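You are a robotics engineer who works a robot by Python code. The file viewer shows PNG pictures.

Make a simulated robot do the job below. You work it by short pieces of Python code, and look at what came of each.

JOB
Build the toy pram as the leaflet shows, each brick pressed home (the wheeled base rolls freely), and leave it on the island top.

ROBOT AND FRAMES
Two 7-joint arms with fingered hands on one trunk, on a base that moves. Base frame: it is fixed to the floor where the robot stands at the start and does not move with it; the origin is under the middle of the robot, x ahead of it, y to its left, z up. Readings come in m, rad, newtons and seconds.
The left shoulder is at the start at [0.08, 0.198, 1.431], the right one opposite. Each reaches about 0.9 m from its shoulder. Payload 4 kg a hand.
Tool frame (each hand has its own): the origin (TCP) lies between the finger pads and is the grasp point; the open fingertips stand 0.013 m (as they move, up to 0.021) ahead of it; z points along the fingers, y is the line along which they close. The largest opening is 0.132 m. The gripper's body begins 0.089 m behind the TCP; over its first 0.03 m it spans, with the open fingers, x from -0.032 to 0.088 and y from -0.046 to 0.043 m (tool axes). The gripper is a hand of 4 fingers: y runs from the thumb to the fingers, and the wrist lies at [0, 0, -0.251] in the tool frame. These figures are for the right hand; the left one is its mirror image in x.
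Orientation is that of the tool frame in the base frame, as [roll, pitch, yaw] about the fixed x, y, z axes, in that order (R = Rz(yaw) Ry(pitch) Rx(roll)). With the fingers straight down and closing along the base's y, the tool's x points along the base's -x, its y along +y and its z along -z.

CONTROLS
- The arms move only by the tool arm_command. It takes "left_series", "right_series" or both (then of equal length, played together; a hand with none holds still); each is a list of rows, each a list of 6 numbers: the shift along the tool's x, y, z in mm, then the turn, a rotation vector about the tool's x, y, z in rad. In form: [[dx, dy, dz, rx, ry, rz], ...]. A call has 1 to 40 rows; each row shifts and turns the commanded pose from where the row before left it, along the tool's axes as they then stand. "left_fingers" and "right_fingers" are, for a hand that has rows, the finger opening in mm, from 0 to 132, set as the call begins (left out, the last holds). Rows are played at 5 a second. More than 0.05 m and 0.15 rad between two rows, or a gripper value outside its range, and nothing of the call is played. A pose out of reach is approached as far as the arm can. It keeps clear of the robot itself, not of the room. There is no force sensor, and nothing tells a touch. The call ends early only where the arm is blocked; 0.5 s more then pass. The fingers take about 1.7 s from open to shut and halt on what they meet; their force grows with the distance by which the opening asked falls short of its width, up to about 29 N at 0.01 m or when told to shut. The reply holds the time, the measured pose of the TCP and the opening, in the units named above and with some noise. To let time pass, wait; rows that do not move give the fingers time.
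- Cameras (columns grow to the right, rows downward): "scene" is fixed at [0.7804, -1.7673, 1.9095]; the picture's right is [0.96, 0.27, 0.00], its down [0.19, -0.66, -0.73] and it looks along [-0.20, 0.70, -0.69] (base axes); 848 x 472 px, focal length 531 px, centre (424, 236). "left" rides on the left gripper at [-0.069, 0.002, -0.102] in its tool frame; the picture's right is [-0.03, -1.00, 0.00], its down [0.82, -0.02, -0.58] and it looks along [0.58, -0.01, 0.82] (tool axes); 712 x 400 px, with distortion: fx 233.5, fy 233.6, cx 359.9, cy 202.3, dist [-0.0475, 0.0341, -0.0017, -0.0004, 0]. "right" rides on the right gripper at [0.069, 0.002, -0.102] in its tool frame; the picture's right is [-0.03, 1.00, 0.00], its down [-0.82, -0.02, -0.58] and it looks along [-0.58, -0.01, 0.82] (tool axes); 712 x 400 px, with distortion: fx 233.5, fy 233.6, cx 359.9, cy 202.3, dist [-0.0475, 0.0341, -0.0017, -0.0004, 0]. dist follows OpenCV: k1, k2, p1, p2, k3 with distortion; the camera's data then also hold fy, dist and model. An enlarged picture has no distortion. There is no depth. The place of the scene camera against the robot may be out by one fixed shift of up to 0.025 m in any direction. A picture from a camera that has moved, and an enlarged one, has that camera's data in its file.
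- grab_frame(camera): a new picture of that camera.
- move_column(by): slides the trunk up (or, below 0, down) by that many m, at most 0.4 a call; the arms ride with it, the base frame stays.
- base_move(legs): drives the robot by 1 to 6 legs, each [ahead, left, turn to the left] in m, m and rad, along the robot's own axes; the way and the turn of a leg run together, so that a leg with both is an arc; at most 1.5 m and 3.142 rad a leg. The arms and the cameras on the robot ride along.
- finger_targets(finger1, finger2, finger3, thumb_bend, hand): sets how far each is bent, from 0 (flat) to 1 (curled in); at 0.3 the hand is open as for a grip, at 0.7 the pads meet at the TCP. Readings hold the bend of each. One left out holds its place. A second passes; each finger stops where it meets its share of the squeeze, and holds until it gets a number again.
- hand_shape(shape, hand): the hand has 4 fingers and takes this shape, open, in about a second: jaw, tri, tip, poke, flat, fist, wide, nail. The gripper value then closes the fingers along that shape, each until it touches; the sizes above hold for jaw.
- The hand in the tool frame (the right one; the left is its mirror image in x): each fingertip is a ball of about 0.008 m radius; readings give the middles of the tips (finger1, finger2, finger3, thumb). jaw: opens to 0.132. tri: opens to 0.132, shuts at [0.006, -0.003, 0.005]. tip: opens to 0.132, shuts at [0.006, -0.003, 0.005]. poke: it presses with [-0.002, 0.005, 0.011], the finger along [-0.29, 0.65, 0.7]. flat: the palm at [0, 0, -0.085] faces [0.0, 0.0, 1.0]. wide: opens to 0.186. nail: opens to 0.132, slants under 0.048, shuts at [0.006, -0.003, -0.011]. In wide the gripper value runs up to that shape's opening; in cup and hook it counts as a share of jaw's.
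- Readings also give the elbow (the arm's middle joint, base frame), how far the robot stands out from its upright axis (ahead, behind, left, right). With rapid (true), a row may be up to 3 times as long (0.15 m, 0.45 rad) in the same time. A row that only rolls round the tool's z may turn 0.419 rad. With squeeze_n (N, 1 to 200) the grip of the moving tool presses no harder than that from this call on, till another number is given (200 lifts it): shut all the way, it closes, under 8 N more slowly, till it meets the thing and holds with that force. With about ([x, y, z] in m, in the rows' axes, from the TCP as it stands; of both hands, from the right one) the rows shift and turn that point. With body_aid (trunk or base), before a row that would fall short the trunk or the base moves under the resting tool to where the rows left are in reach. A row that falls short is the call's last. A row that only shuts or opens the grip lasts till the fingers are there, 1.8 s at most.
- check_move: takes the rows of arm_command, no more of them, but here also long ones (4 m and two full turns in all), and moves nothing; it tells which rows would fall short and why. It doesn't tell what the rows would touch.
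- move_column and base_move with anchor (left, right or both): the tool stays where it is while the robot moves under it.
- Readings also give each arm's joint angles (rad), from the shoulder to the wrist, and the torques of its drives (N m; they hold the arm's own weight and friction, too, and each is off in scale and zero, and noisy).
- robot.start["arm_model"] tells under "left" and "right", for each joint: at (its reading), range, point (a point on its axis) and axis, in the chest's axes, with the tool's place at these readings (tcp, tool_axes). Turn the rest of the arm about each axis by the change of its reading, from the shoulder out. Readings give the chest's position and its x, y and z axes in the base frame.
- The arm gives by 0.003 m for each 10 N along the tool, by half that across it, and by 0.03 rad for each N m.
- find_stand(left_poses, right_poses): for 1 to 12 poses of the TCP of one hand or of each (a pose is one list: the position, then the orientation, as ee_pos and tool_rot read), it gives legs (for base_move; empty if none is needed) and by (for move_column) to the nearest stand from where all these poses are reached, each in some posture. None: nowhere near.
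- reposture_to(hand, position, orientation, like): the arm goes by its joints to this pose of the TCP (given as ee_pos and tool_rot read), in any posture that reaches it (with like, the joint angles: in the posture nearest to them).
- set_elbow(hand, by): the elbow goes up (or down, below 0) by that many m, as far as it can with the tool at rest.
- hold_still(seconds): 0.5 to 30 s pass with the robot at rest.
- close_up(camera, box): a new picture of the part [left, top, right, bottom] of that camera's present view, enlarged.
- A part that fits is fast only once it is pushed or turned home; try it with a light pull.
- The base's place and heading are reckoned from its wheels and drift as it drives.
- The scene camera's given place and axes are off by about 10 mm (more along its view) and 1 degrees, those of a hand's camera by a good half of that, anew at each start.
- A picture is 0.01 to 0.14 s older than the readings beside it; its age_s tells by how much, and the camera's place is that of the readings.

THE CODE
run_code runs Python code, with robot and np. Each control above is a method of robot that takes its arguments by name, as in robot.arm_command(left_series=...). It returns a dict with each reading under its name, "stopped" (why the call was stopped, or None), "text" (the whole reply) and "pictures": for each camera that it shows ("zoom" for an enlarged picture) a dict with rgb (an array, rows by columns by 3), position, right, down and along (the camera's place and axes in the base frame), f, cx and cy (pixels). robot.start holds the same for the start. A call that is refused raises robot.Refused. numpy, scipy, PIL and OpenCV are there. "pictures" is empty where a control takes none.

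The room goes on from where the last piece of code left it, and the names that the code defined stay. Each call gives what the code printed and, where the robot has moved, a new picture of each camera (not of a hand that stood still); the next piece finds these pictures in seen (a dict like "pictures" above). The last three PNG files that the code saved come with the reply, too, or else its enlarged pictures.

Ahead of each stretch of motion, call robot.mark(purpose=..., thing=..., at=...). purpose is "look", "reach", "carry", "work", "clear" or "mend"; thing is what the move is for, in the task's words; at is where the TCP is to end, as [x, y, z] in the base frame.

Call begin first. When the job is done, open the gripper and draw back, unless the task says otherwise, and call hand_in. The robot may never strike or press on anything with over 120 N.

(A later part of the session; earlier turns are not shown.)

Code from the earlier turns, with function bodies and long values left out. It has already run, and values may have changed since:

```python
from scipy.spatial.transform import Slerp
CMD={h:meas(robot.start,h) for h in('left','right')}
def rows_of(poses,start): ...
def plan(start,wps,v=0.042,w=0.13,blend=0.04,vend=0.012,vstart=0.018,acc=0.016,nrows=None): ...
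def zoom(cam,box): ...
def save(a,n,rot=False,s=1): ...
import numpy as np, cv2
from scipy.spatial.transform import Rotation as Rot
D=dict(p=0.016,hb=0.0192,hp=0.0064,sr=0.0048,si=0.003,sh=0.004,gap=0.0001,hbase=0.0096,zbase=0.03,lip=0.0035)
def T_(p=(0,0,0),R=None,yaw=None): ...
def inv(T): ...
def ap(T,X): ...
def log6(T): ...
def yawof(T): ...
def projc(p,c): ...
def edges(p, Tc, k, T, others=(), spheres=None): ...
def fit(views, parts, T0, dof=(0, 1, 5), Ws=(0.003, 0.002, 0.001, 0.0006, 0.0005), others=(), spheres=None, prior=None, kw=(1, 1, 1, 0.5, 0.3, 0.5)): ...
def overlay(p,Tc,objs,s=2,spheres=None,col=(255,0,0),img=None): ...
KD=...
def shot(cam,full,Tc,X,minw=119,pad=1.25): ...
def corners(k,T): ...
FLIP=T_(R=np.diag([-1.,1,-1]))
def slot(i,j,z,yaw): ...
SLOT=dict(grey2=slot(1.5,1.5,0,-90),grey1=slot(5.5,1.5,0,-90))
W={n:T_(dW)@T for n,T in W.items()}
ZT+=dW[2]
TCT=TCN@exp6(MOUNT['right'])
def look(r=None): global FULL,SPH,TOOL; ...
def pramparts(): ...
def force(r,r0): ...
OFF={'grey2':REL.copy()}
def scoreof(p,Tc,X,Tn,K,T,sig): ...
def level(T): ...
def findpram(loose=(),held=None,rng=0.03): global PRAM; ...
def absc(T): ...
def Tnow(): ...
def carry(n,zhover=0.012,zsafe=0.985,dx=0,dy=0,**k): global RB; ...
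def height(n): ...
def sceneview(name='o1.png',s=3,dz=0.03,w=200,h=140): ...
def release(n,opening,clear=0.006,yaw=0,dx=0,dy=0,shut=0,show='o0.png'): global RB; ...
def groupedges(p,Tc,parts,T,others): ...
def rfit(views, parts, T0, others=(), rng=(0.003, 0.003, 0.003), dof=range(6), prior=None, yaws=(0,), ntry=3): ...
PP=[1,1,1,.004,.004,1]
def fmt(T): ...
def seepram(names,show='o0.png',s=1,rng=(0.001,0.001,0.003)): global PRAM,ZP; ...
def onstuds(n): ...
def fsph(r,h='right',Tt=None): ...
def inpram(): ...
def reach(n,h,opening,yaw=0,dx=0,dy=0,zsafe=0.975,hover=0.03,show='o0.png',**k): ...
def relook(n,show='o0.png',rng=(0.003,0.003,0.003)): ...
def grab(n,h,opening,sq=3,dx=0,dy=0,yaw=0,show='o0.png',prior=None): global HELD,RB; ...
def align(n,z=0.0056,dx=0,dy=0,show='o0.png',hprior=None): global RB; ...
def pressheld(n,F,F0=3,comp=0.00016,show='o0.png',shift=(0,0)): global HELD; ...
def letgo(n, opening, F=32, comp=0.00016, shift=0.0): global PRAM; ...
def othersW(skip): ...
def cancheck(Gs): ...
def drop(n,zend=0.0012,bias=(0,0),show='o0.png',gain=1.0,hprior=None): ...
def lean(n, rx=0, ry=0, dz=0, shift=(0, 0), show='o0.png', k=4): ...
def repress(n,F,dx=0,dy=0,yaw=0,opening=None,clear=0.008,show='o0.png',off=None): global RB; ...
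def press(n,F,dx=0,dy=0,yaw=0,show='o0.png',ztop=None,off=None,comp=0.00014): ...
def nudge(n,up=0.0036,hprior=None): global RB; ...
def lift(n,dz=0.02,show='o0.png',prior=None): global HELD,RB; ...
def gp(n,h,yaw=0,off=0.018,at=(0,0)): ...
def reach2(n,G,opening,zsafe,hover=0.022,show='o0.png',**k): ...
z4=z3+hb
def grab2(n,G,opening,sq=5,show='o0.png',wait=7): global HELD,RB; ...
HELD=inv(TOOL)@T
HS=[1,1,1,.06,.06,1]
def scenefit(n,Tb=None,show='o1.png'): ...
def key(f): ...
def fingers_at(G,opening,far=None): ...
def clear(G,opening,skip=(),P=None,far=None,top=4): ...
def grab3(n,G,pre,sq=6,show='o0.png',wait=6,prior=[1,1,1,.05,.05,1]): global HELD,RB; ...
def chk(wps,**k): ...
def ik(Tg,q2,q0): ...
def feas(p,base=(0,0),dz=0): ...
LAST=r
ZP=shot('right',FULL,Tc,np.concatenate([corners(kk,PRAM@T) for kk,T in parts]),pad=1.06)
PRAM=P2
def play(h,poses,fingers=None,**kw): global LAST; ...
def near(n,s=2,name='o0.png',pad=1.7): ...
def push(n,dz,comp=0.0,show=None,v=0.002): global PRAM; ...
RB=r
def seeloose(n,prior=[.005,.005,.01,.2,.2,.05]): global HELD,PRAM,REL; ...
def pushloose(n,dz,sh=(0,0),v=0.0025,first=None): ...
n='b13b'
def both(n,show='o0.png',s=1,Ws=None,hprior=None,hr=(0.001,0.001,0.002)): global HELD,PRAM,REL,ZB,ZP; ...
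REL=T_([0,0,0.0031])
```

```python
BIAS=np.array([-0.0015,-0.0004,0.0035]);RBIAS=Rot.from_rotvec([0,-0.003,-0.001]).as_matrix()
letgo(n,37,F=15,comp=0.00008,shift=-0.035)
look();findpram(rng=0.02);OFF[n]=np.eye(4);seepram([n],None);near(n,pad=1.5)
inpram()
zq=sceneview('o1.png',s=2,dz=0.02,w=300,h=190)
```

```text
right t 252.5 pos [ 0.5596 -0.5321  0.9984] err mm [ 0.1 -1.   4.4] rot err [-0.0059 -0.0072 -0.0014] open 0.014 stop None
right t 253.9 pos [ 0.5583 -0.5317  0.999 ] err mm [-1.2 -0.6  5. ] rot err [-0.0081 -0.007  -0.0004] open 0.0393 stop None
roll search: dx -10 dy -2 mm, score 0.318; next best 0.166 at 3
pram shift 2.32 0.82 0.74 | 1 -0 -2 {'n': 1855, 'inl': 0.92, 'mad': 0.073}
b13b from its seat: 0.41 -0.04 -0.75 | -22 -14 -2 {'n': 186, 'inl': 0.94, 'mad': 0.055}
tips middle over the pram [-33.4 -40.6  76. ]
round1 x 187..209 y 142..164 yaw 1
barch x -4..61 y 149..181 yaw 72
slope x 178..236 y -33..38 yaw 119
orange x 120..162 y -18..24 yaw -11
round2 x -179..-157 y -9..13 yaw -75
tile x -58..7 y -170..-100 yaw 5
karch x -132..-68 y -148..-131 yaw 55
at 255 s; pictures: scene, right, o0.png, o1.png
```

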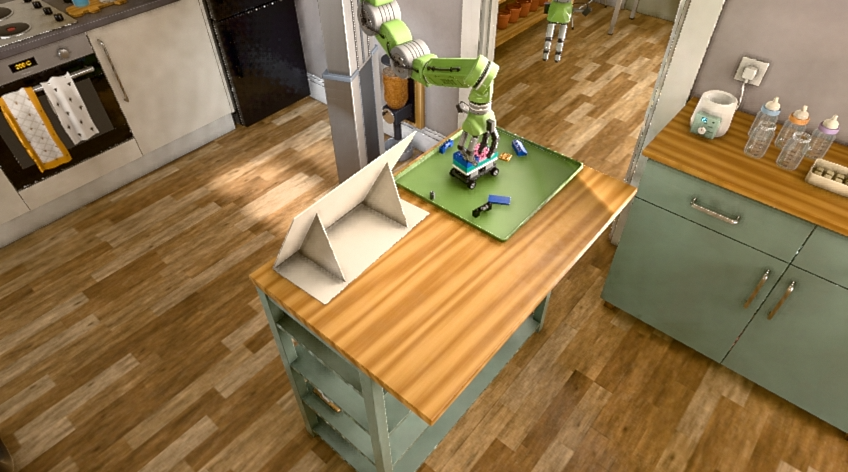

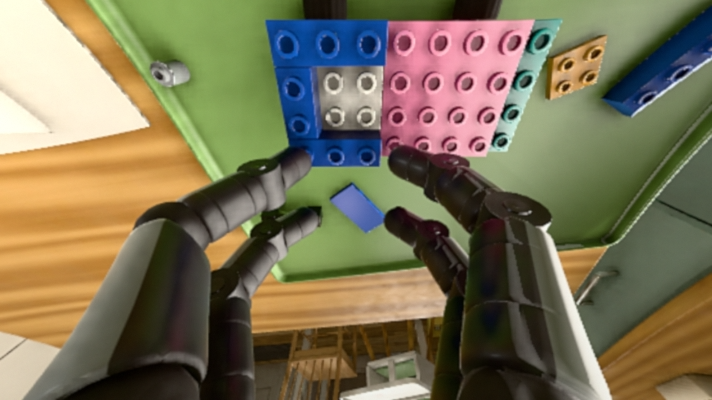

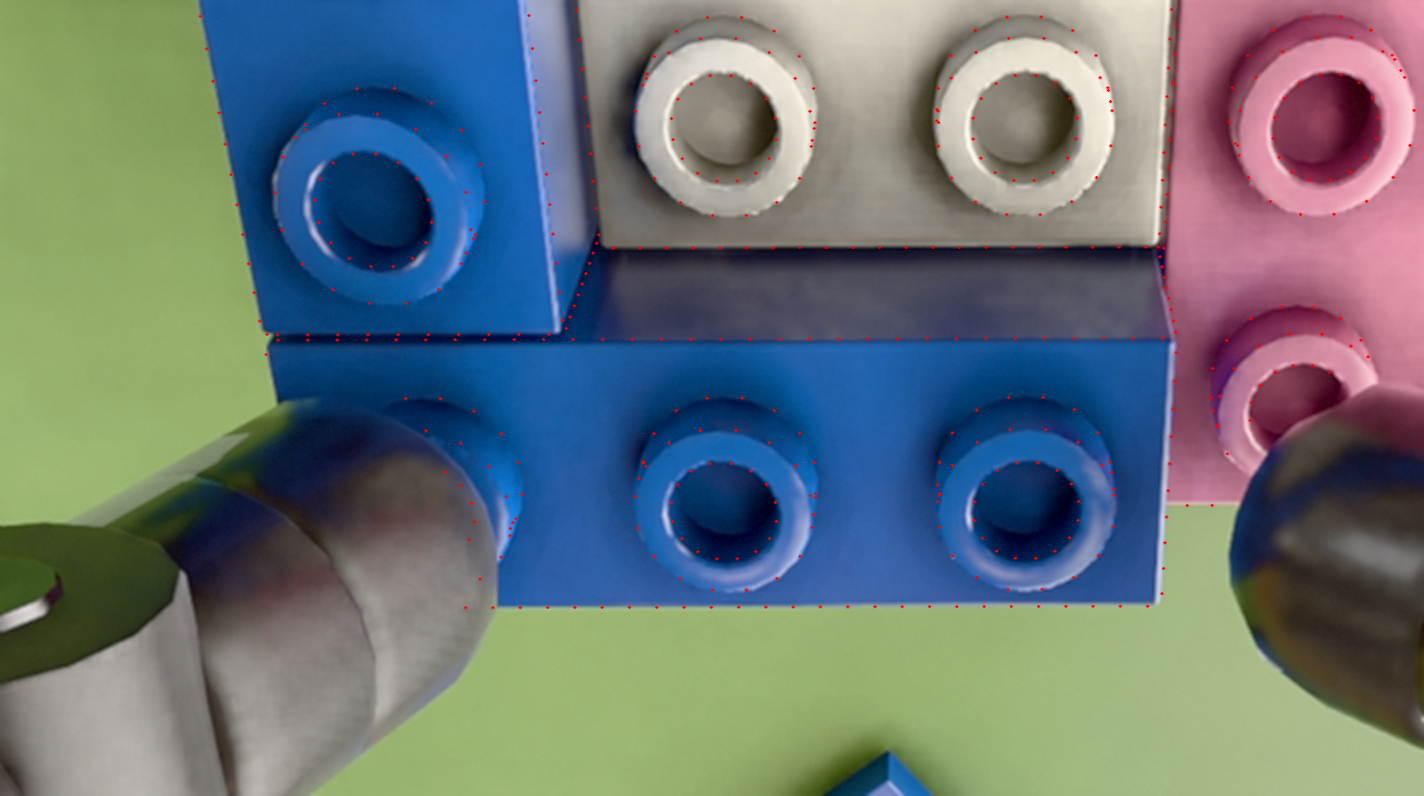

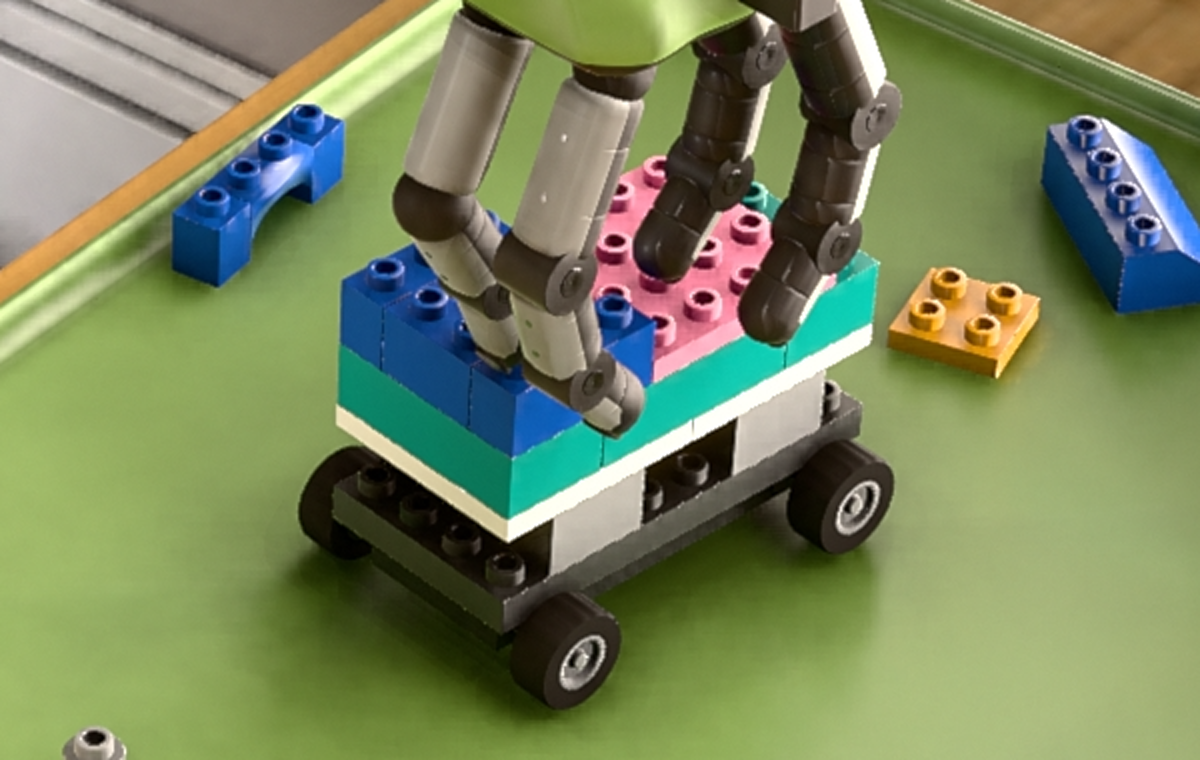

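```python
SLOT['slope']=slot(0.5,1.5,z4,-90);SLOT['barch']=slot(2,1.5,z4,-90)
n='slope';W[n][2,3]=ZT
G=gp(n,0.0298,yaw=-np.pi/2,off=0.0175,at=(0,0.008));print(G[:3,3],np.degrees(yawof(G@FLIP)))
clear(G,48,[n]);cancheck([T_([0,0,0.09])@G,G])
T=reach2(n,G,48,1.012,hover=0.024,kw=dict(squeeze_n=9),v=0.04)
print(T[2,3]-ZT,LAST['right_joint angles'])
```

```text
[ 0.66426729 -0.30474466  0.92057959] 28.6648989848864
clearance [(25.2, 'orange'), (83.0, 'teal3'), (86.4, 'round1'), (93.3, 'pink')] | wrist u v z 0.731 -0.011 1.172
every row is in reach

right t 257.6 pos [ 0.6637 -0.3065  0.9444] err mm [-2.1 -2.2  3.3] rot err [ 0.001  -0.0036 -0.0027] open 0.0477 stop None
slope shift 0.10 1.20 -0.41 | 0 0 1 {'n': 400, 'inl': 0.86, 'mad': 0.06} in tool [ 9.5  1.3 58.1]
-0.00041499887889240306 [0.065, 0.185, 0.665, 0.887, 2.395, 2.152, 0.26]
at 258 s; pictures: scene, right, o0.png
```

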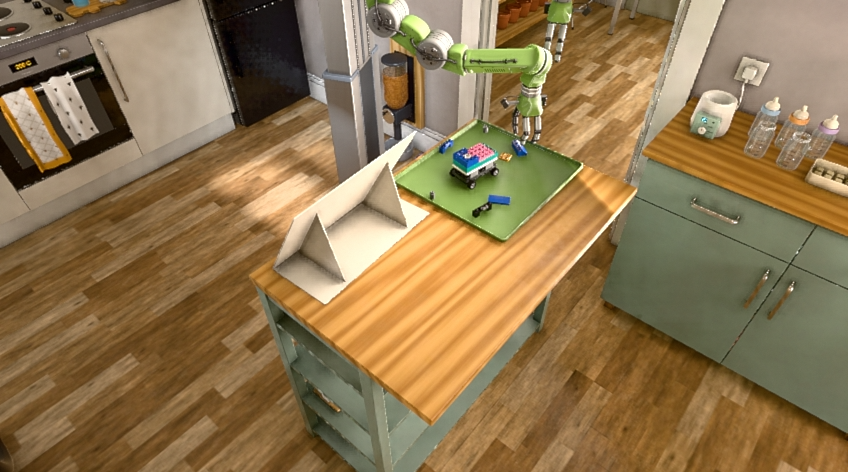

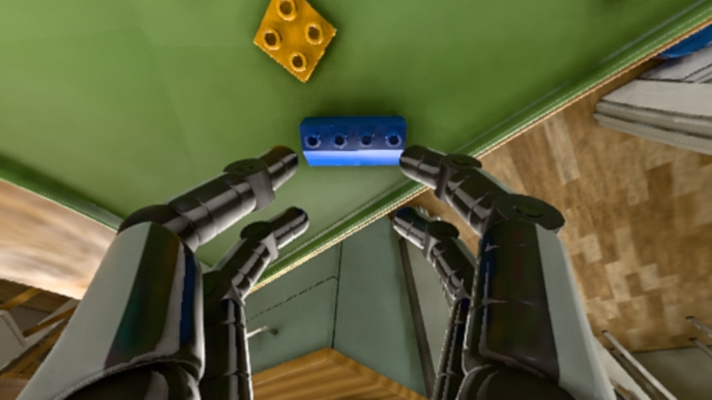

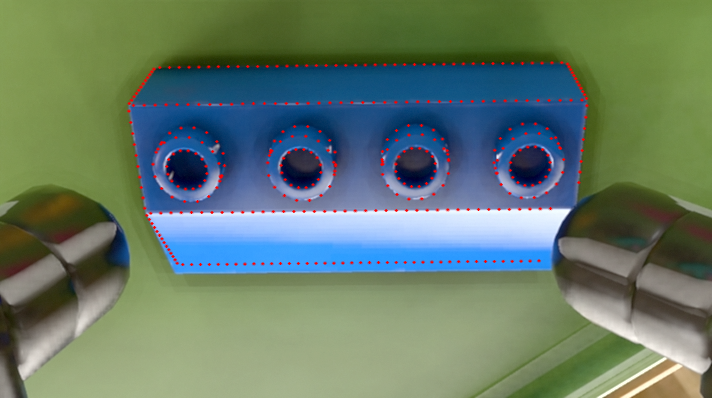

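```python
Tc=TOOL@TCT;p=shot('right',FULL,Tc,corners('slope',W[n]),pad=1.5);res=[]
for lip in(0.0045,0.0055,0.006,0.0064,0.007,0.008):
    D['lip']=lip;T,info=fit([(p,Tc)],[('slope',np.eye(4))],W[n],dof=(0,1,2,5),Ws=(0.0006,0.0005,0.0004),spheres=SPH);res.append((info['inl'],-info['mad'],lip));print(lip,info)
D['lip']=max(res)[2];print(D['lip'])
T=relook(n,show=None)
grab3(n,gp(n,0.0296,yaw=-np.pi/2,off=0.0175,at=(0,0.008)),None,sq=8,show='o1.png',wait=7)
t=np.array(LAST['right_fingertips'])*1000
if 26.5<(t[0,1]-t[3,1])/2<30.5: ok=lift(n,0.016,prior=[1,1,1,.1,.1,1])
```

```text
0.0045 {'n': 400, 'inl': 0.87, 'mad': 0.06}
0.0055 {'n': 399, 'inl': 0.87, 'mad': 0.062}
0.006 {'n': 399, 'inl': 0.87, 'mad': 0.067}
0.0064 {'n': 399, 'inl': 0.98, 'mad': 0.082}
0.007 {'n': 399, 'inl': 0.97, 'mad': 0.05}
0.008 {'n': 398, 'inl': 0.89, 'mad': 0.084}
0.0064
slope shift 0.02 0.00 0.16 | 0 0 -0 {'n': 399, 'inl': 0.98, 'mad': 0.085} in tool [ 9.5  1.3 58. ]
right t 258.5 pos [ 0.663  -0.3038  0.9203] err mm [-2.1 -0.7  2.6] rot err [ 0.0027 -0.0045 -0.0044] open 0.0477 stop None
tips [[18.3, 32.2, 5.1], [-18.1, 32.0, 4.9], [-17.7, -32.8, 6.6], [18.6, -31.7, 5.3]]
right t 260.6 pos [ 0.663  -0.3039  0.9208] err mm [-2.1 -0.8  3.1] rot err [ 0.0012 -0.0064 -0.0044] open 0.0251 stop None
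force 0.6 tips [[18.4, 29.6, 5.3], [-17.7, 6.6, 5.9], [-17.7, -5.7, 5.7], [18.6, -27.1, 4.9]]
held 10.34 -0.64 35.52 | -1 -3 -1574 {'n': 301, 'inl': 0.98, 'mad': 0.08}
right t 261.6 pos [ 0.6647 -0.3029  0.9369] err mm [-0.4  0.2  3.2] rot err [ 0.0012 -0.0064 -0.0044] open 0.0258 stop None
tips [[17.4, 27.0, 5.0], [-17.9, 6.1, 4.1], [-18.3, -5.6, 3.5], [18.6, -27.1, 4.9]]
POOR FIT
held True scores 0.68 / on the tray 0.23
held 10.36 -0.80 35.78 | 1 2 -1573 {'n': 286, 'inl': 0.98, 'mad': 0.079}
at 262 s; pictures: scene, right, o1.png, o0.png
```

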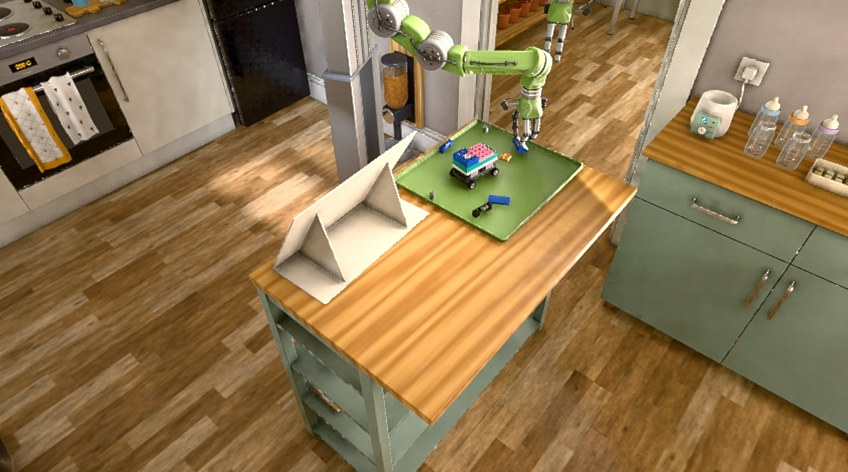

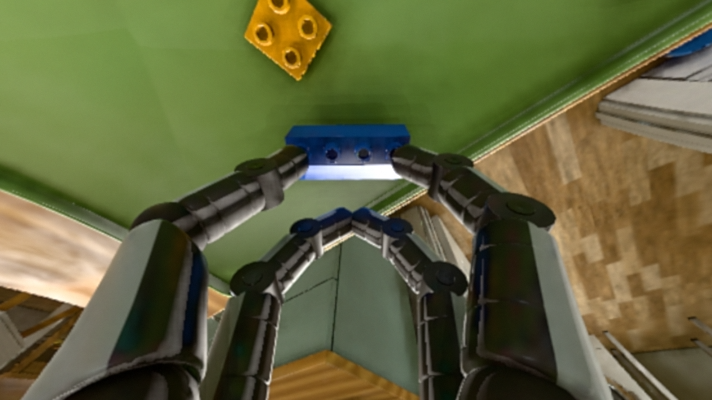

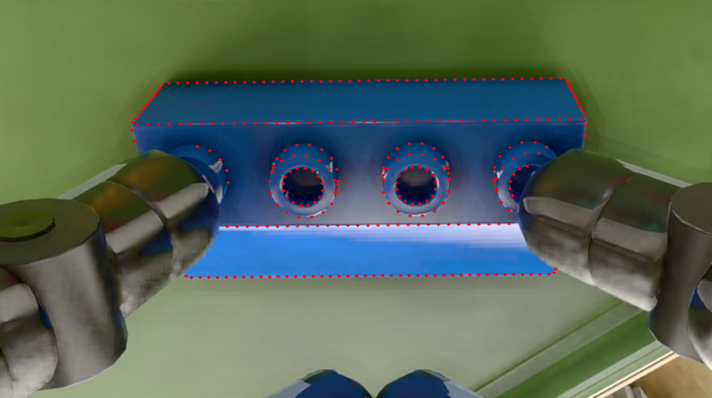

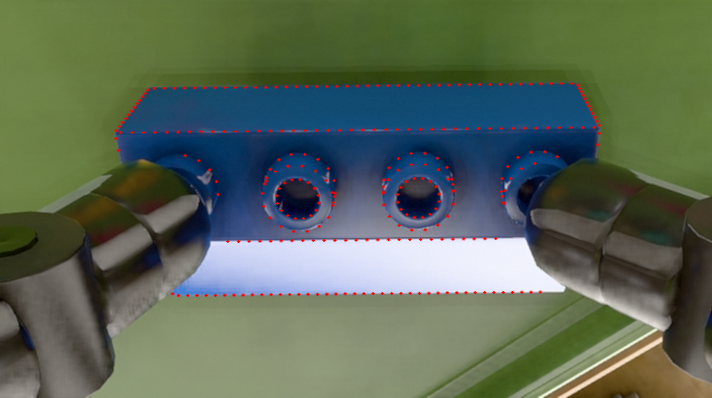

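```python
D['lip']=0.0067
Gt=level(PRAM)@SLOT[n]@T_([0,0,0.011])@inv(HELD);print(Gt[:3,3],np.degrees(yawof(Gt@FLIP)))
def chktravel(G,zsafe,**k):
    A=Tnow();a=A[:3,3];g=G[:3,3];za=max(zsafe,a[2]+0.004);zg=max(zsafe,g[2]+0.012)
    sl=Slerp([0,1],Rot.from_matrix([A[:3,:3],G[:3,:3]]))
    wps=[absc(T_([a[0],a[1],za+0.008],sl(0.03).as_matrix())),absc(T_([g[0],g[1],zg+0.008],sl(0.97).as_matrix())),absc(G)]
    kk=dict(blend=[0.024,0.024],vend=0.008,vstart=0.012);kk.update(k)
    ps=plan(CMD['right'],wps,**kk);r=robot.check_move(right_series=rows_of(ps,CMD['right']));tx=r['text'].split('right fingertips')[0];print(len(ps),'rows:',tx);return 'every row is in reach' in tx
if chktravel(Gt,1.028,v=0.034):
    r=carry(n,zhover=0.011,zsafe=1.028,v=0.034,w=0.13)
    print(r['right_joint angles'])
    del W[n];look();findpram(held=n,rng=0.02);both(n,hprior=HS,s=1.5)
```

```text
[ 0.51080353 -0.53132079  1.0290986 ] -123.96176470627258
24 rows: every row is in reach

right t 267.0 pos [ 0.5099 -0.5296  1.0272] err mm [-2.4  1.3  1.6] rot err [-0.0024 -0.004   0.001 ] open 0.0258 stop None
tips [ 27.    5.    6.1   4.1  -5.6   3.5 -27.1   4.9]
[0.653, -0.159, 1.051, 1.1, 2.056, 2.623, 1.995]
roll search: dx 0 dy 2 mm, score 0.335; next best 0.199 at 16
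pram shift -0.11 -0.17 -0.71 | 0 -0 1 {'n': 983, 'inl': 0.73, 'mad': 0.16}
held 11.19 -0.82 36.18 | -32 40 -1569 {'n': 286, 'inl': 0.94, 'mad': 0.069}
slope from its seat: 0.97 0.76 10.27 | 42 2 -2
at 267 s; pictures: scene, right, o0.png
```

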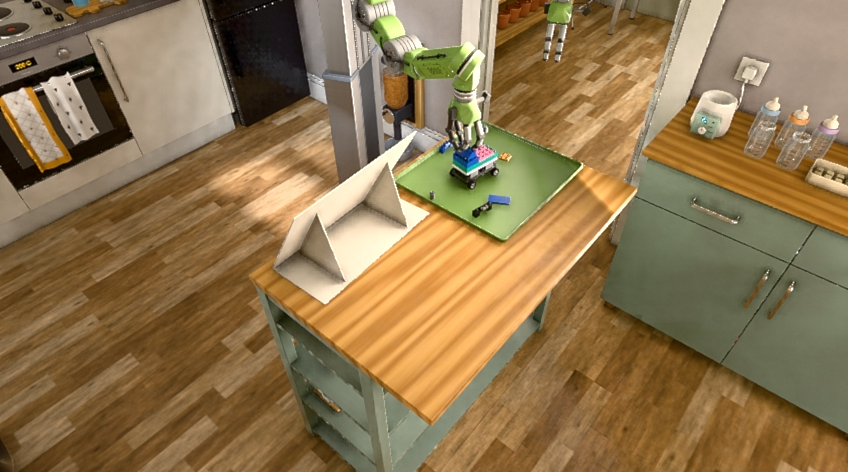

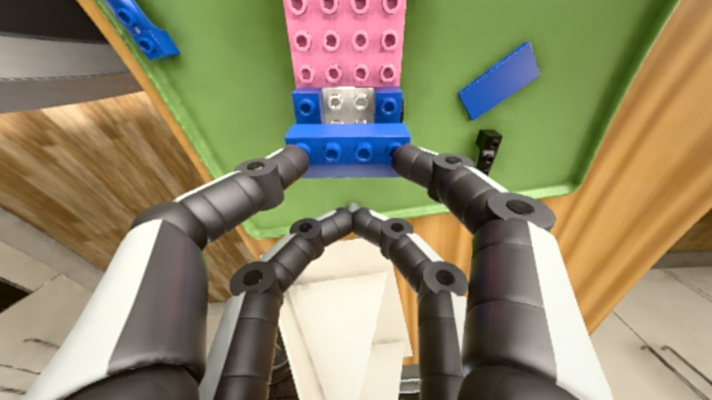

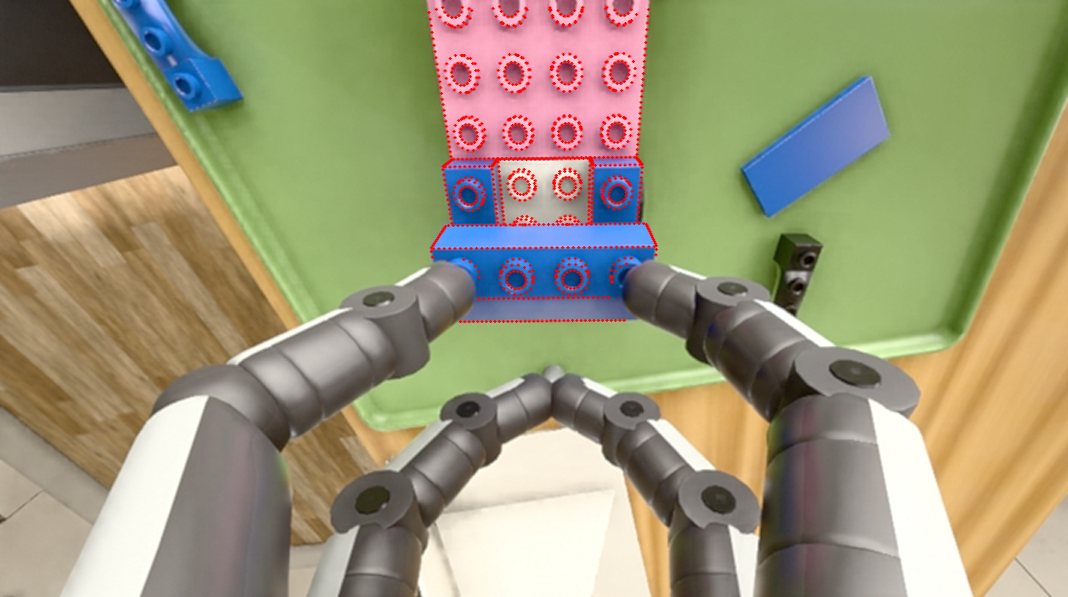

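```python
def shot(cam,full,Tc,X,minw=119,pad=1.25):
    c=ap(inv(Tc),np.atleast_2d(X));h,w=full['rgb'].shape[:2]
    c=c[c[:,2]>0.01];c[:,0]=np.clip(c[:,0],-1.6*c[:,2],1.6*c[:,2]);c[:,1]=np.clip(c[:,1],-1.0*c[:,2],1.0*c[:,2])
    uv=np.clip(projc(full,c),[0,0],[w,h]);lo=uv.min(0);hi=uv.max(0)
    bw=max(minw,(hi[0]-lo[0])*pad,(hi[1]-lo[1])*pad*w/h);bw=min(bw,w);bh=bw*h/w;c=(lo+hi)/2
    x0=np.clip(c[0]-bw/2,0,w-bw);y0=np.clip(c[1]-bh/2,0,h-bh)
    return zoom(cam,[x0,y0,x0+bw,y0+bh])
def both(n,show='o0.png',s=1,Ws=None,hprior=None,hr=(0.001,0.001,0.002)):
    global HELD,PRAM,REL,ZB,ZP
    Tc=TOOL@TCT;Tb=TOOL@HELD;k=KD[n];parts=pramparts();P0=level(PRAM);pw=[(kk,P0@T) for kk,T in parts]
    ZB=shot('right',FULL,Tc,corners(k,Tb),pad=1.25)
    X=np.concatenate([edges(FULL,Tc,kk,T,[o for o in pw if o[1] is not T]+[(k,Tb)],SPH)[0]@T[:3,:3].T+T[:3,3] for kk,T in pw[5:]])
    d=np.linalg.norm(X-Tb[:3,3],axis=1);Xn=X[d<max(0.048,np.percentile(d,40))]
    ZP=shot('right',FULL,Tc,Xn,pad=1.08);ZA=shot('right',FULL,Tc,X,pad=1.05)
    P2,ip=rfit([(ZP,Tc),(ZB,Tc),(ZA,Tc)],parts,P0,others=[(k,Tb)],rng=(0.004,0.004,0.003),prior=PP)
    Tb,ib=rfit([(ZB,Tc)],[(k,np.eye(4))],Tb,others=[(kk,P2@T) for kk,T in parts],rng=hr,dof=range(5 if k=='round' else 6),prior=hprior)
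    print('pram shift',fmt(inv(P0)@P2),ip);PRAM=P2
    HELD=inv(TOOL)@Tb;REL=inv(PRAM@SLOT[n])@Tb
    print('held',fmt(T_(HELD[:3,3],HELD[:3,:3]@FLIP[:3,:3])),ib)
    print(n,'from its seat:',fmt(REL))
    if show:save(overlay(ZP,Tc,[(kk,PRAM@T) for kk,T in parts]+[(k,Tb)],spheres=SPH,s=s),show)
both(n,hprior=HS,show=None)
align(n,z=0.0056,hprior=HS,show=None);near(n,pad=1.5)
zq=sceneview('o1.png',s=3,dz=0.06,w=170,h=110)
```

```text
pram shift -0.14 -0.01 0.16 | 1 -2 -0 {'n': 1560, 'inl': 0.93, 'mad': 0.095}
held 11.20 -0.81 36.02 | -32 39 -1569 {'n': 286, 'inl': 0.96, 'mad': 0.078}
slope from its seat: 0.96 1.04 10.35 | 40 1 -1
right t 268.3 pos [ 0.5095 -0.5306  1.0238] err mm [-2.2 -0.6  2.5] rot err [ 0.0048 -0.0053  0.0005] open 0.0258 stop None
pram shift 0.20 -0.62 -0.05 | 0 -2 -0 {'n': 1520, 'inl': 0.94, 'mad': 0.093}
held 11.24 -0.80 36.13 | -36 41 -1570 {'n': 286, 'inl': 0.95, 'mad': 0.074}
slope from its seat: -1.27 -0.28 5.58 | 10 2 -1
at 268 s; pictures: scene, right, o0.png, o1.png
```

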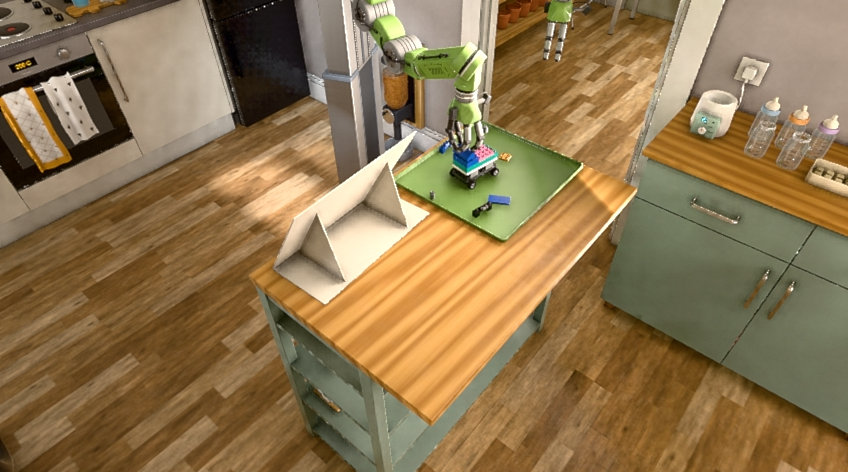

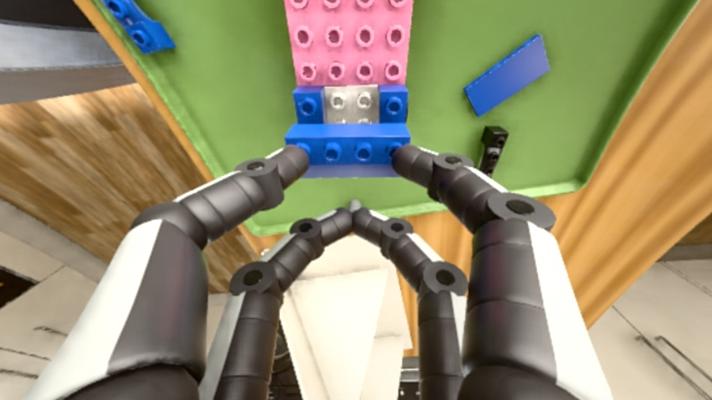

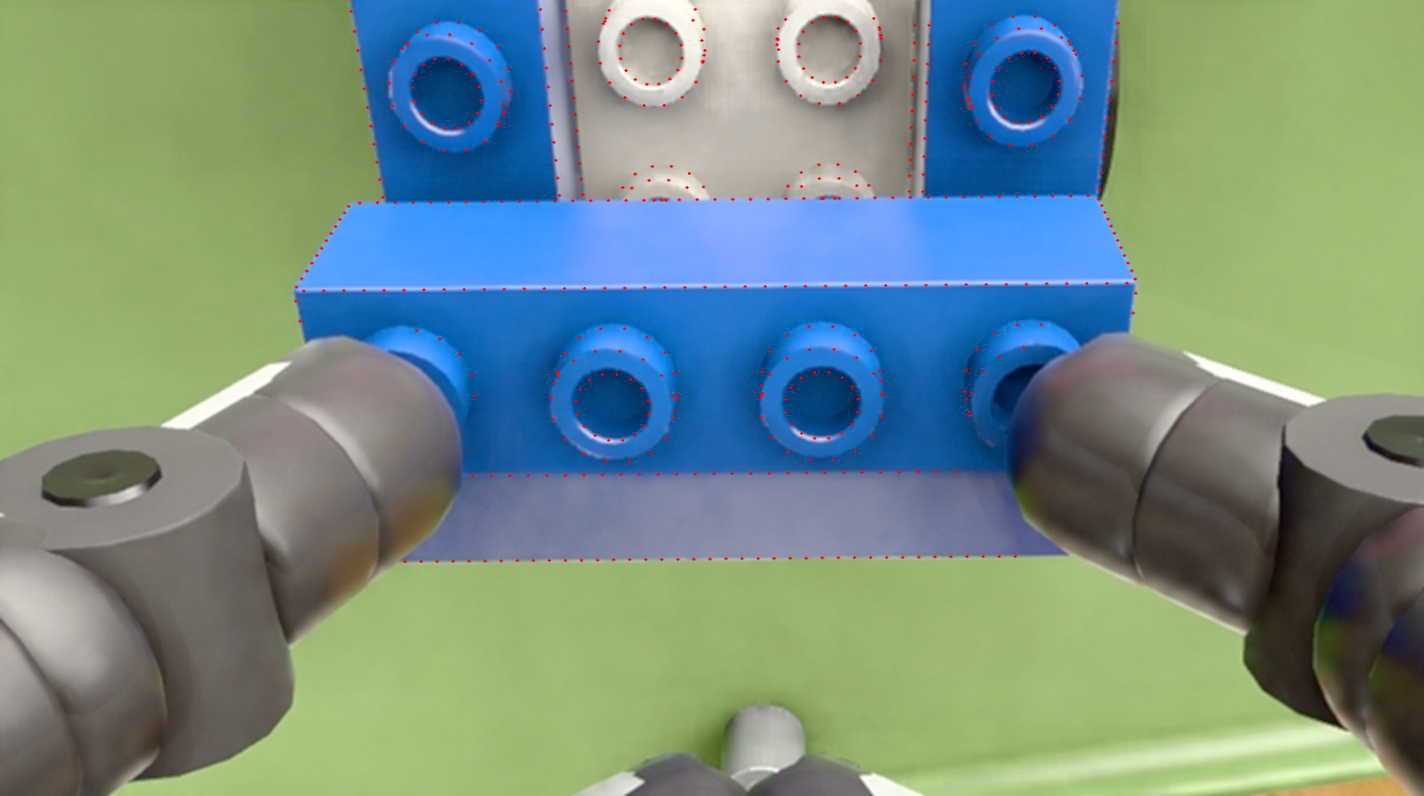

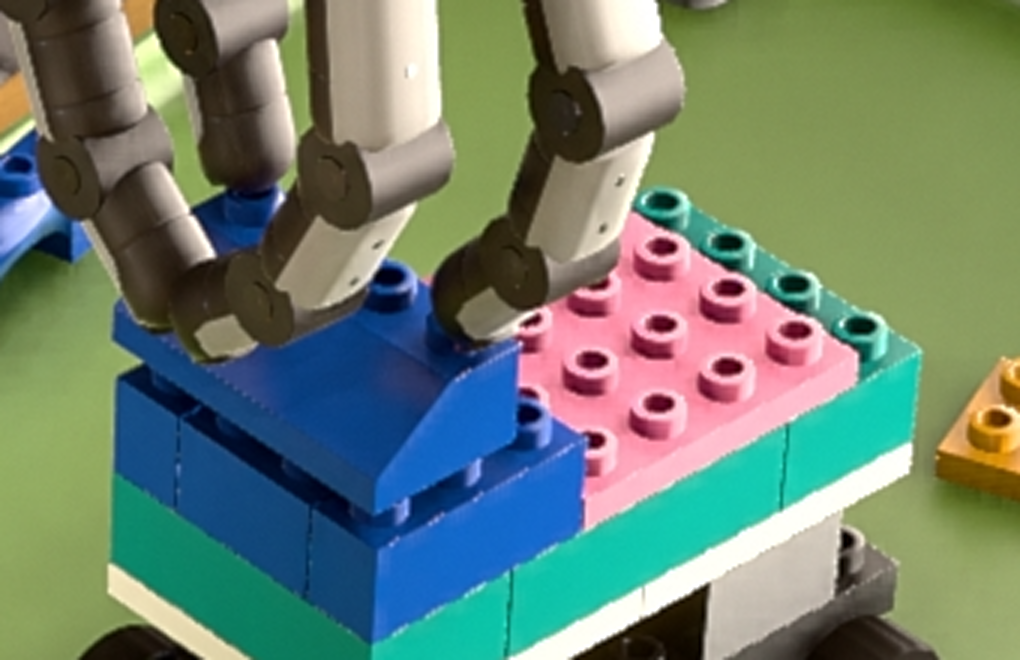

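```python
ok=drop(n,zend=0.0015,bias=(0,-0.0001),hprior=HS,show=None);near(n,pad=1.5)
zq=sceneview('o1.png',s=3,dz=0.06,w=170,h=110)
```

```text
right t 269.3 pos [ 0.5109 -0.5294  1.0231] err mm [-2.1  0.9  6. ] rot err [ 0.0018 -0.0039 -0.0011] open 0.026 stop None
force 4.3
pram shift -0.57 -0.16 0.90 | 0 -2 -0 {'n': 1490, 'inl': 0.96, 'mad': 0.089}
held 10.64 -0.33 35.73 | -12 25 -1571 {'n': 295, 'inl': 0.97, 'mad': 0.079}
slope from its seat: 0.91 0.57 3.97 | -27 5 0
captured False
at 270 s; pictures: scene, o0.png, o1.png
```

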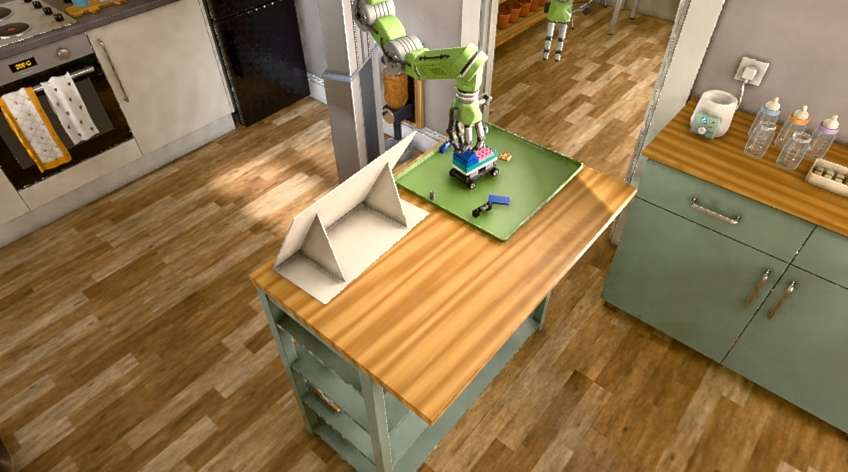

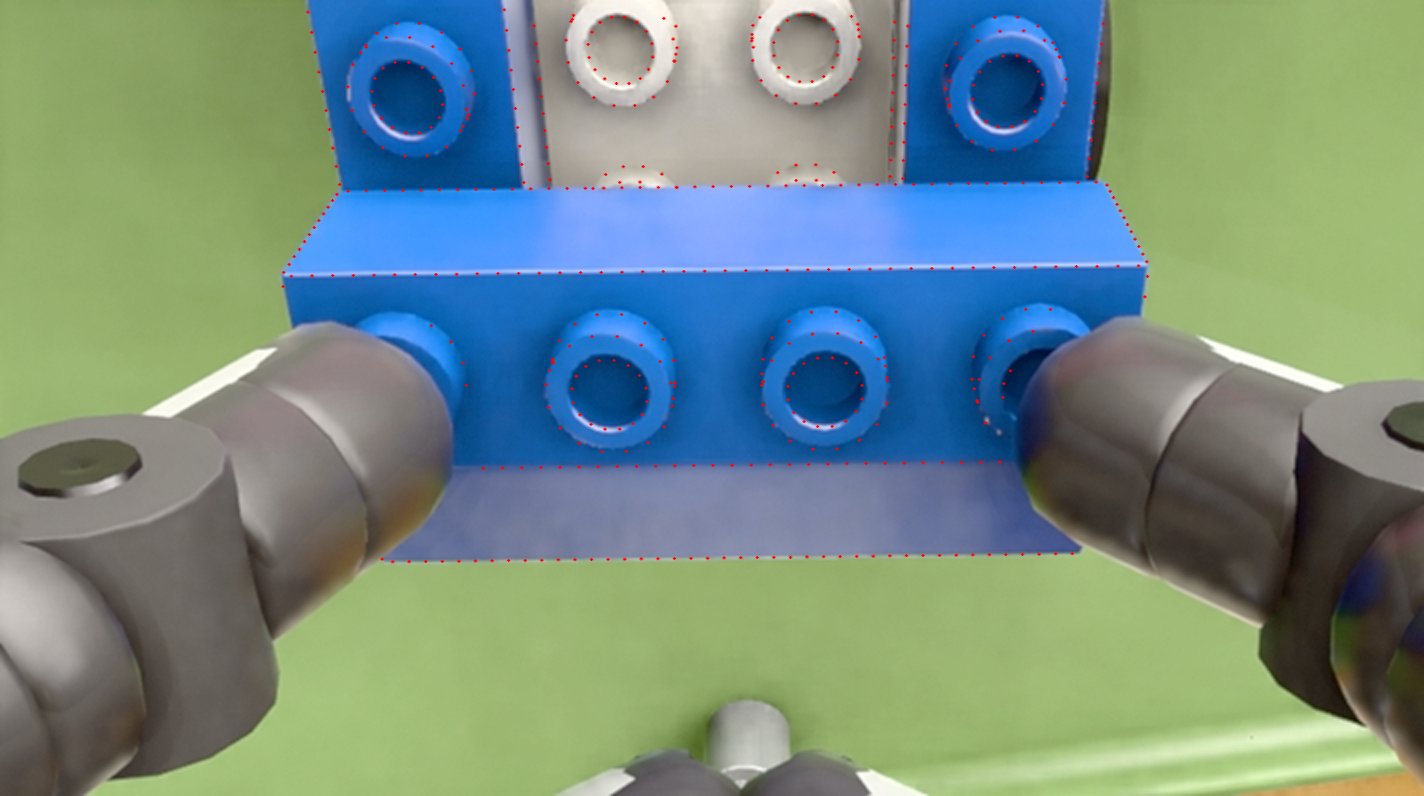

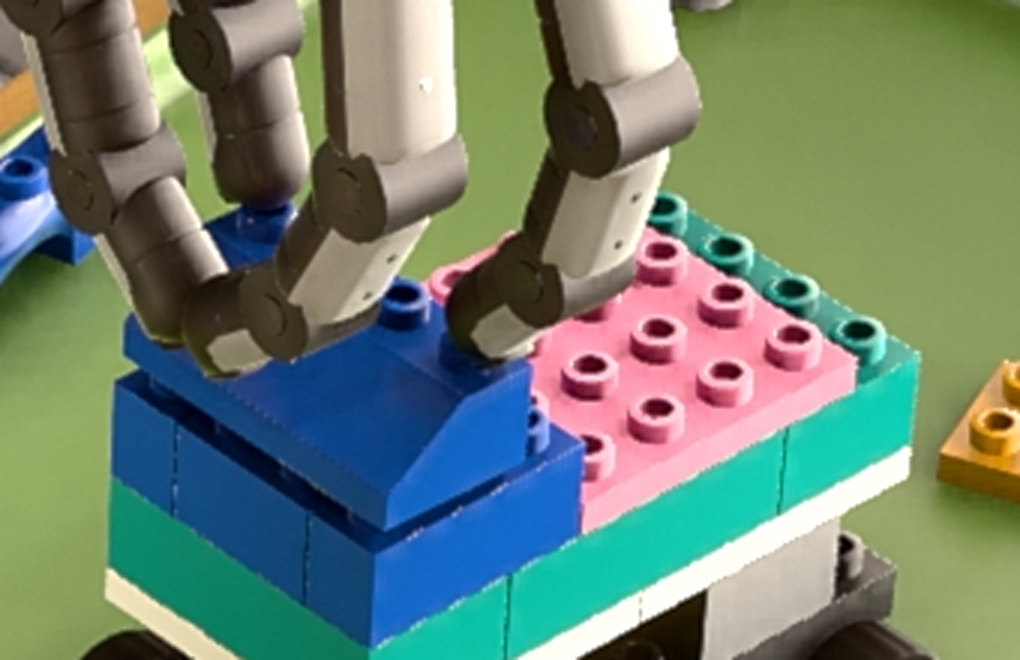

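```python
def slide(n,up=0.0012,gain=1.0,hprior=None):
    e=log6(REL);S=PRAM@SLOT[n];p_,R_=CMD['right'];sh=-(S[:3,0]*e[0]+S[:3,1]*e[1])*gain
    r=play('right',[(p_+[0,0,up],R_),(p_+[0,0,up]+sh,R_)]);print('force',force(r,RB))
    look();both(n,show=None,hprior=hprior)
slide(n,0.0013,hprior=HS);near(n,pad=1.5)
zq=sceneview('o1.png',s=3,dz=0.06,w=170,h=110)
```

```text
right t 270.4 pos [ 0.5099 -0.5313  1.0223] err mm [-2.  -1.1  3.9] rot err [ 0.0016 -0.0025 -0.0012] open 0.0218 stop None
force 4.3
POOR FIT
pram shift -2.59 -4.85 -4.31 | -0 -0 -1 {'n': 1534, 'inl': 0.45, 'mad': 0.144}
held 9.77 1.98 33.09 | 42 -58 -1538 {'n': 253, 'inl': 0.75, 'mad': 0.082}
slope from its seat: -0.95 1.12 10.70 | -113 -14 -30
at 274 s; pictures: scene, right, o0.png, o1.png
```

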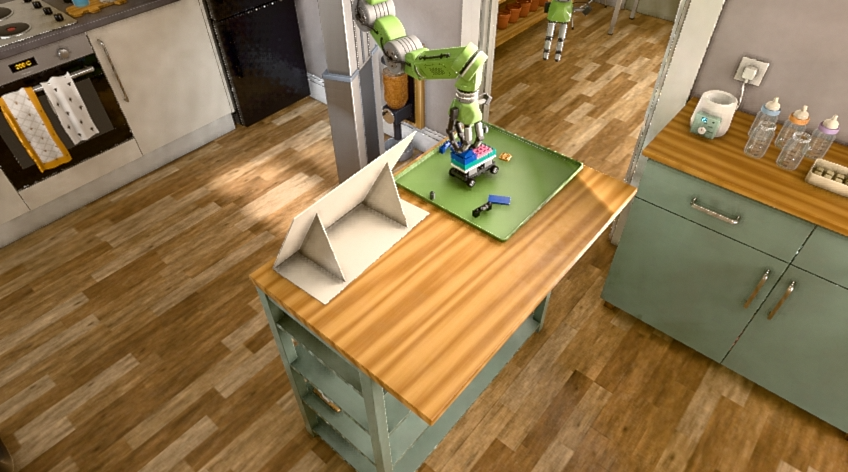

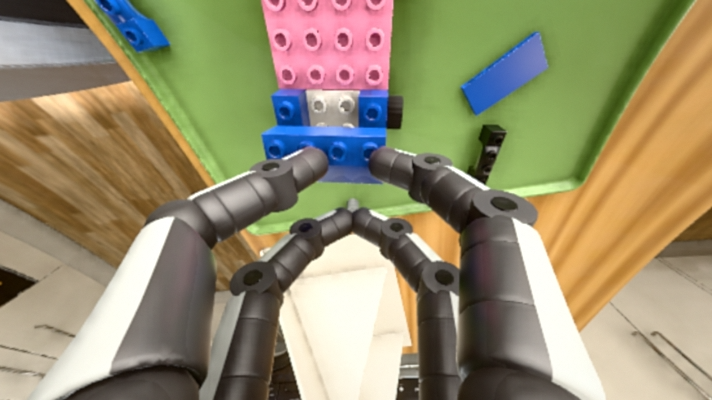

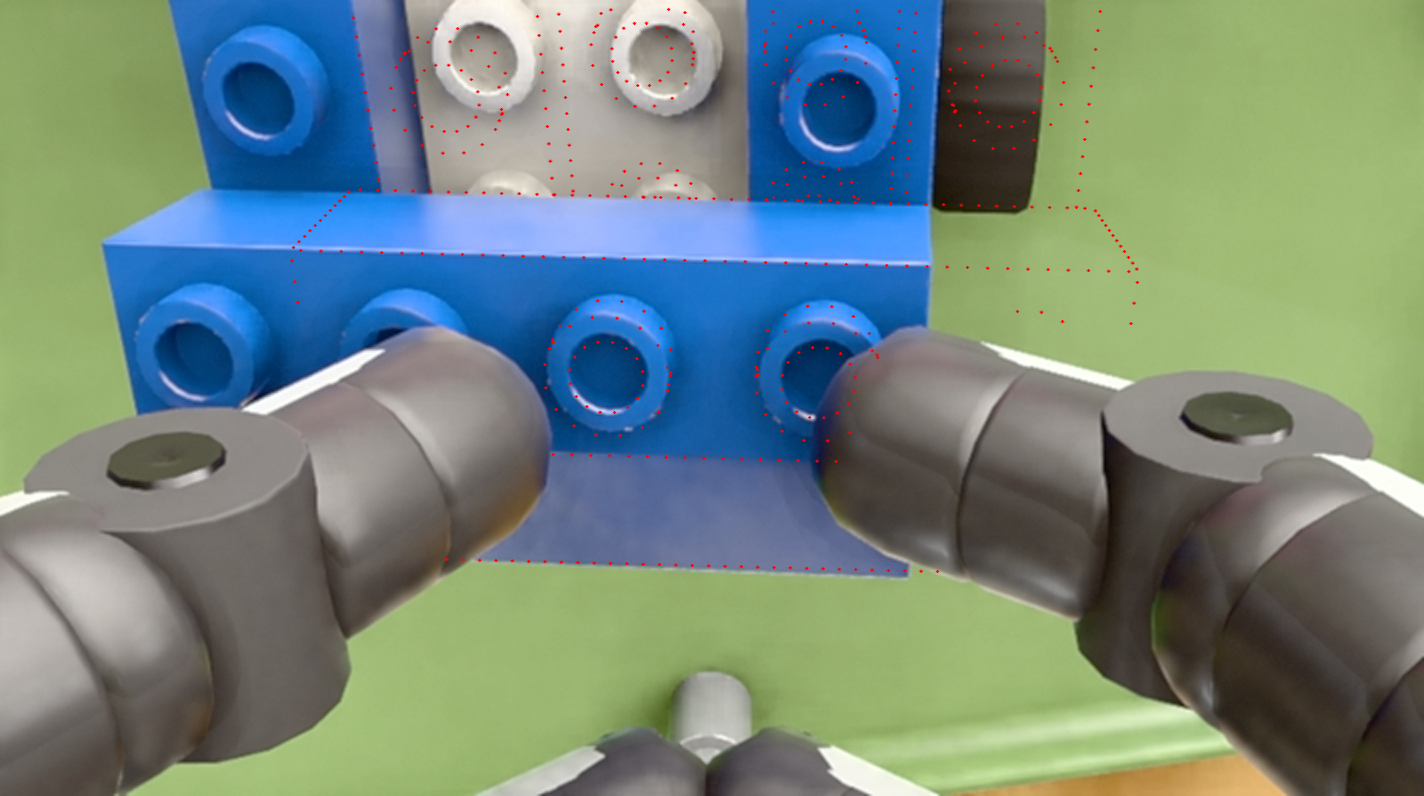

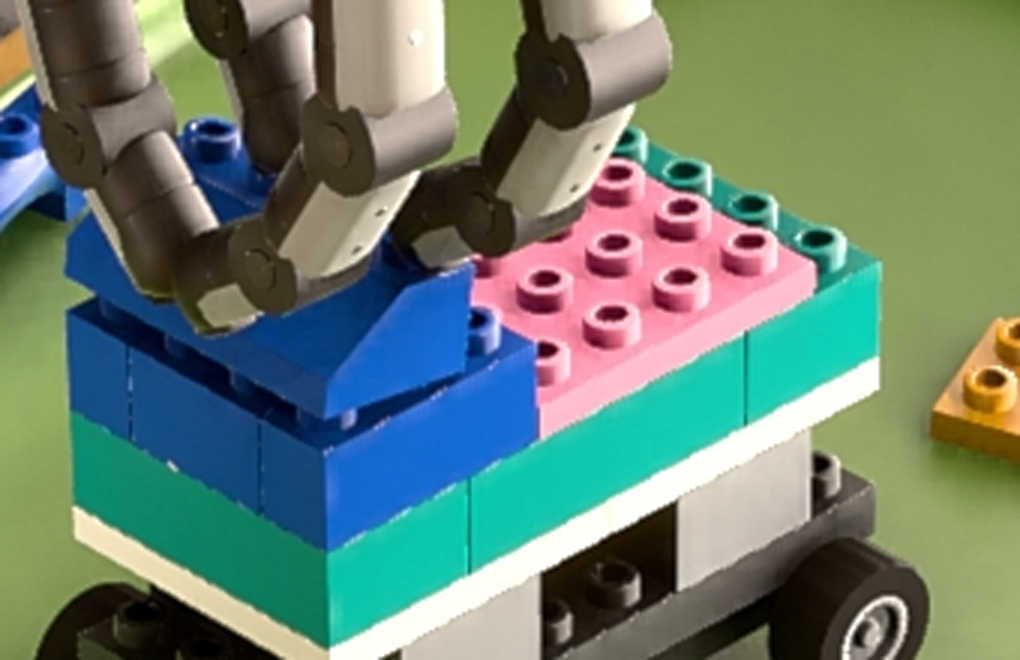

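```python
print(LAST['text'].split('right_ee_pos')[1])
look();Tc=TOOL@TCT
zq=sceneview('o1.png',s=2,dz=0.03,w=300,h=200)
parts=pramparts();P0=level(PRAM)@T_([0.00259,0.00485,0.00431]);PG=P0.copy()
p=shot('right',FULL,Tc,ap(P0,[[-0.064,-0.04,0.08],[0.03,0.05,0.05],[-0.064,0.05,0.08]]),pad=1.1)
best=[]
for rl in(0,-0.05,-0.1,-0.15,-0.2):
    for dy in(0,0.004,0.008,0.012):
        piv=T_([0,0.048,-0.0315]);T=P0@T_([0,dy,0])@piv@T_(R=Rot.from_rotvec([rl,0,0]).as_matrix())@inv(piv)
        X,Tn,K=groupedges(p,Tc,parts,T,[('slope',T@SLOT['slope']@T_([0,0,0.004]))]);best.append((float(scoreof(p,Tc,X,Tn,K,T,2.0).mean()),rl,dy,T))
best.sort(key=lambda b:-b[0]);print([b[:3] for b in best[:5]])
T=best[0][3];P2,ip=rfit([(p,Tc)],parts,T,others=[('slope',T@SLOT['slope']@T_([0,0,0.004]))],rng=(0.003,0.003,0.003),prior=[1,1,1,1,1,1]);print(fmt(inv(P0)@P2),ip)
Ts,isl=rfit([(p,Tc)],[('slope',np.eye(4))],P2@SLOT['slope']@T_([0,0,0.004],Rot.from_rotvec([-0.11,0,0]).as_matrix()),rng=(0.002,0.002,0.003),prior=[1,1,1,1,1,1]);print('slope',fmt(inv(P2@SLOT['slope'])@Ts),isl)
print('tips in slope',(ap(inv(Ts)@TOOL,np.array(LAST['right_fingertips']))*1000).round(1))
save(overlay(p,Tc,[(k,P2@T) for k,T in parts]+[('slope',Ts)],spheres=SPH,s=2),'o0.png')
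```

```text
: [0.5099, -0.5313, 1.0223]
right_tool_rot: [3.139, 0.049, 0.98]
right_opening: 0.0218
right_shape: jaw
right_bend: [0.63, 0.71, 0.71, 0.61]
right_fingertips: [[0.0175, 0.0213, 0.0031], [-0.0179, 0.0061, 0.0041], [-0.0183, -0.0056, 0.0035], [0.0196, -0.0192, 0.0031]]
right_joint angles: [0.627, -0.161, 1.031, 1.112, 2.026, 2.599, 2.023]
right_joint torques: [0.05, 9.49, 9.89, 4.75, -0.1, 0.26, 0.08]
right_elbow: [0.2738, -0.3479, 1.1874]
right joints allow a turn about the tool's z of: [1.222, -5.236]
trunk travel left (down, up): [-0.842, -0.003]
robot x, y, heading: [0.0925, -0.0729, -0.003]
stands out: [0.703, 0.275, 0.284, 0.505]
chest position: [0.0976, -0.0766, 1.4326]
chest axes: [[1.0, -0.0005, -0.0027], [0.0005, 1.0, 0.0014], [0.0027, -0.0014, 1.0]]
[(0.3210173953067235, -0.1, 0), (0.26149495396807393, -0.05, 0.004), (0.20958649481775432, 0, 0.008), (0.03734970428511054, -0.15, 0.012), (0.028563870810080348, -0.15, 0)]
-1.30 3.92 2.92 | -90 -2 -2 {'n': 854, 'inl': 0.89, 'mad': 0.075}
slope -0.16 -0.45 3.45 | -128 7 -1 {'n': 260, 'inl': 0.74, 'mad': 0.072}
tips in slope [[ 35.5   5.9  28.4]
 [ 20.6 -29.5  25.9]
 [  9.  -30.2  27.4]
 [ -4.9   7.4  31.8]]
at 277 s; pictures: o1.png, o0.png
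```

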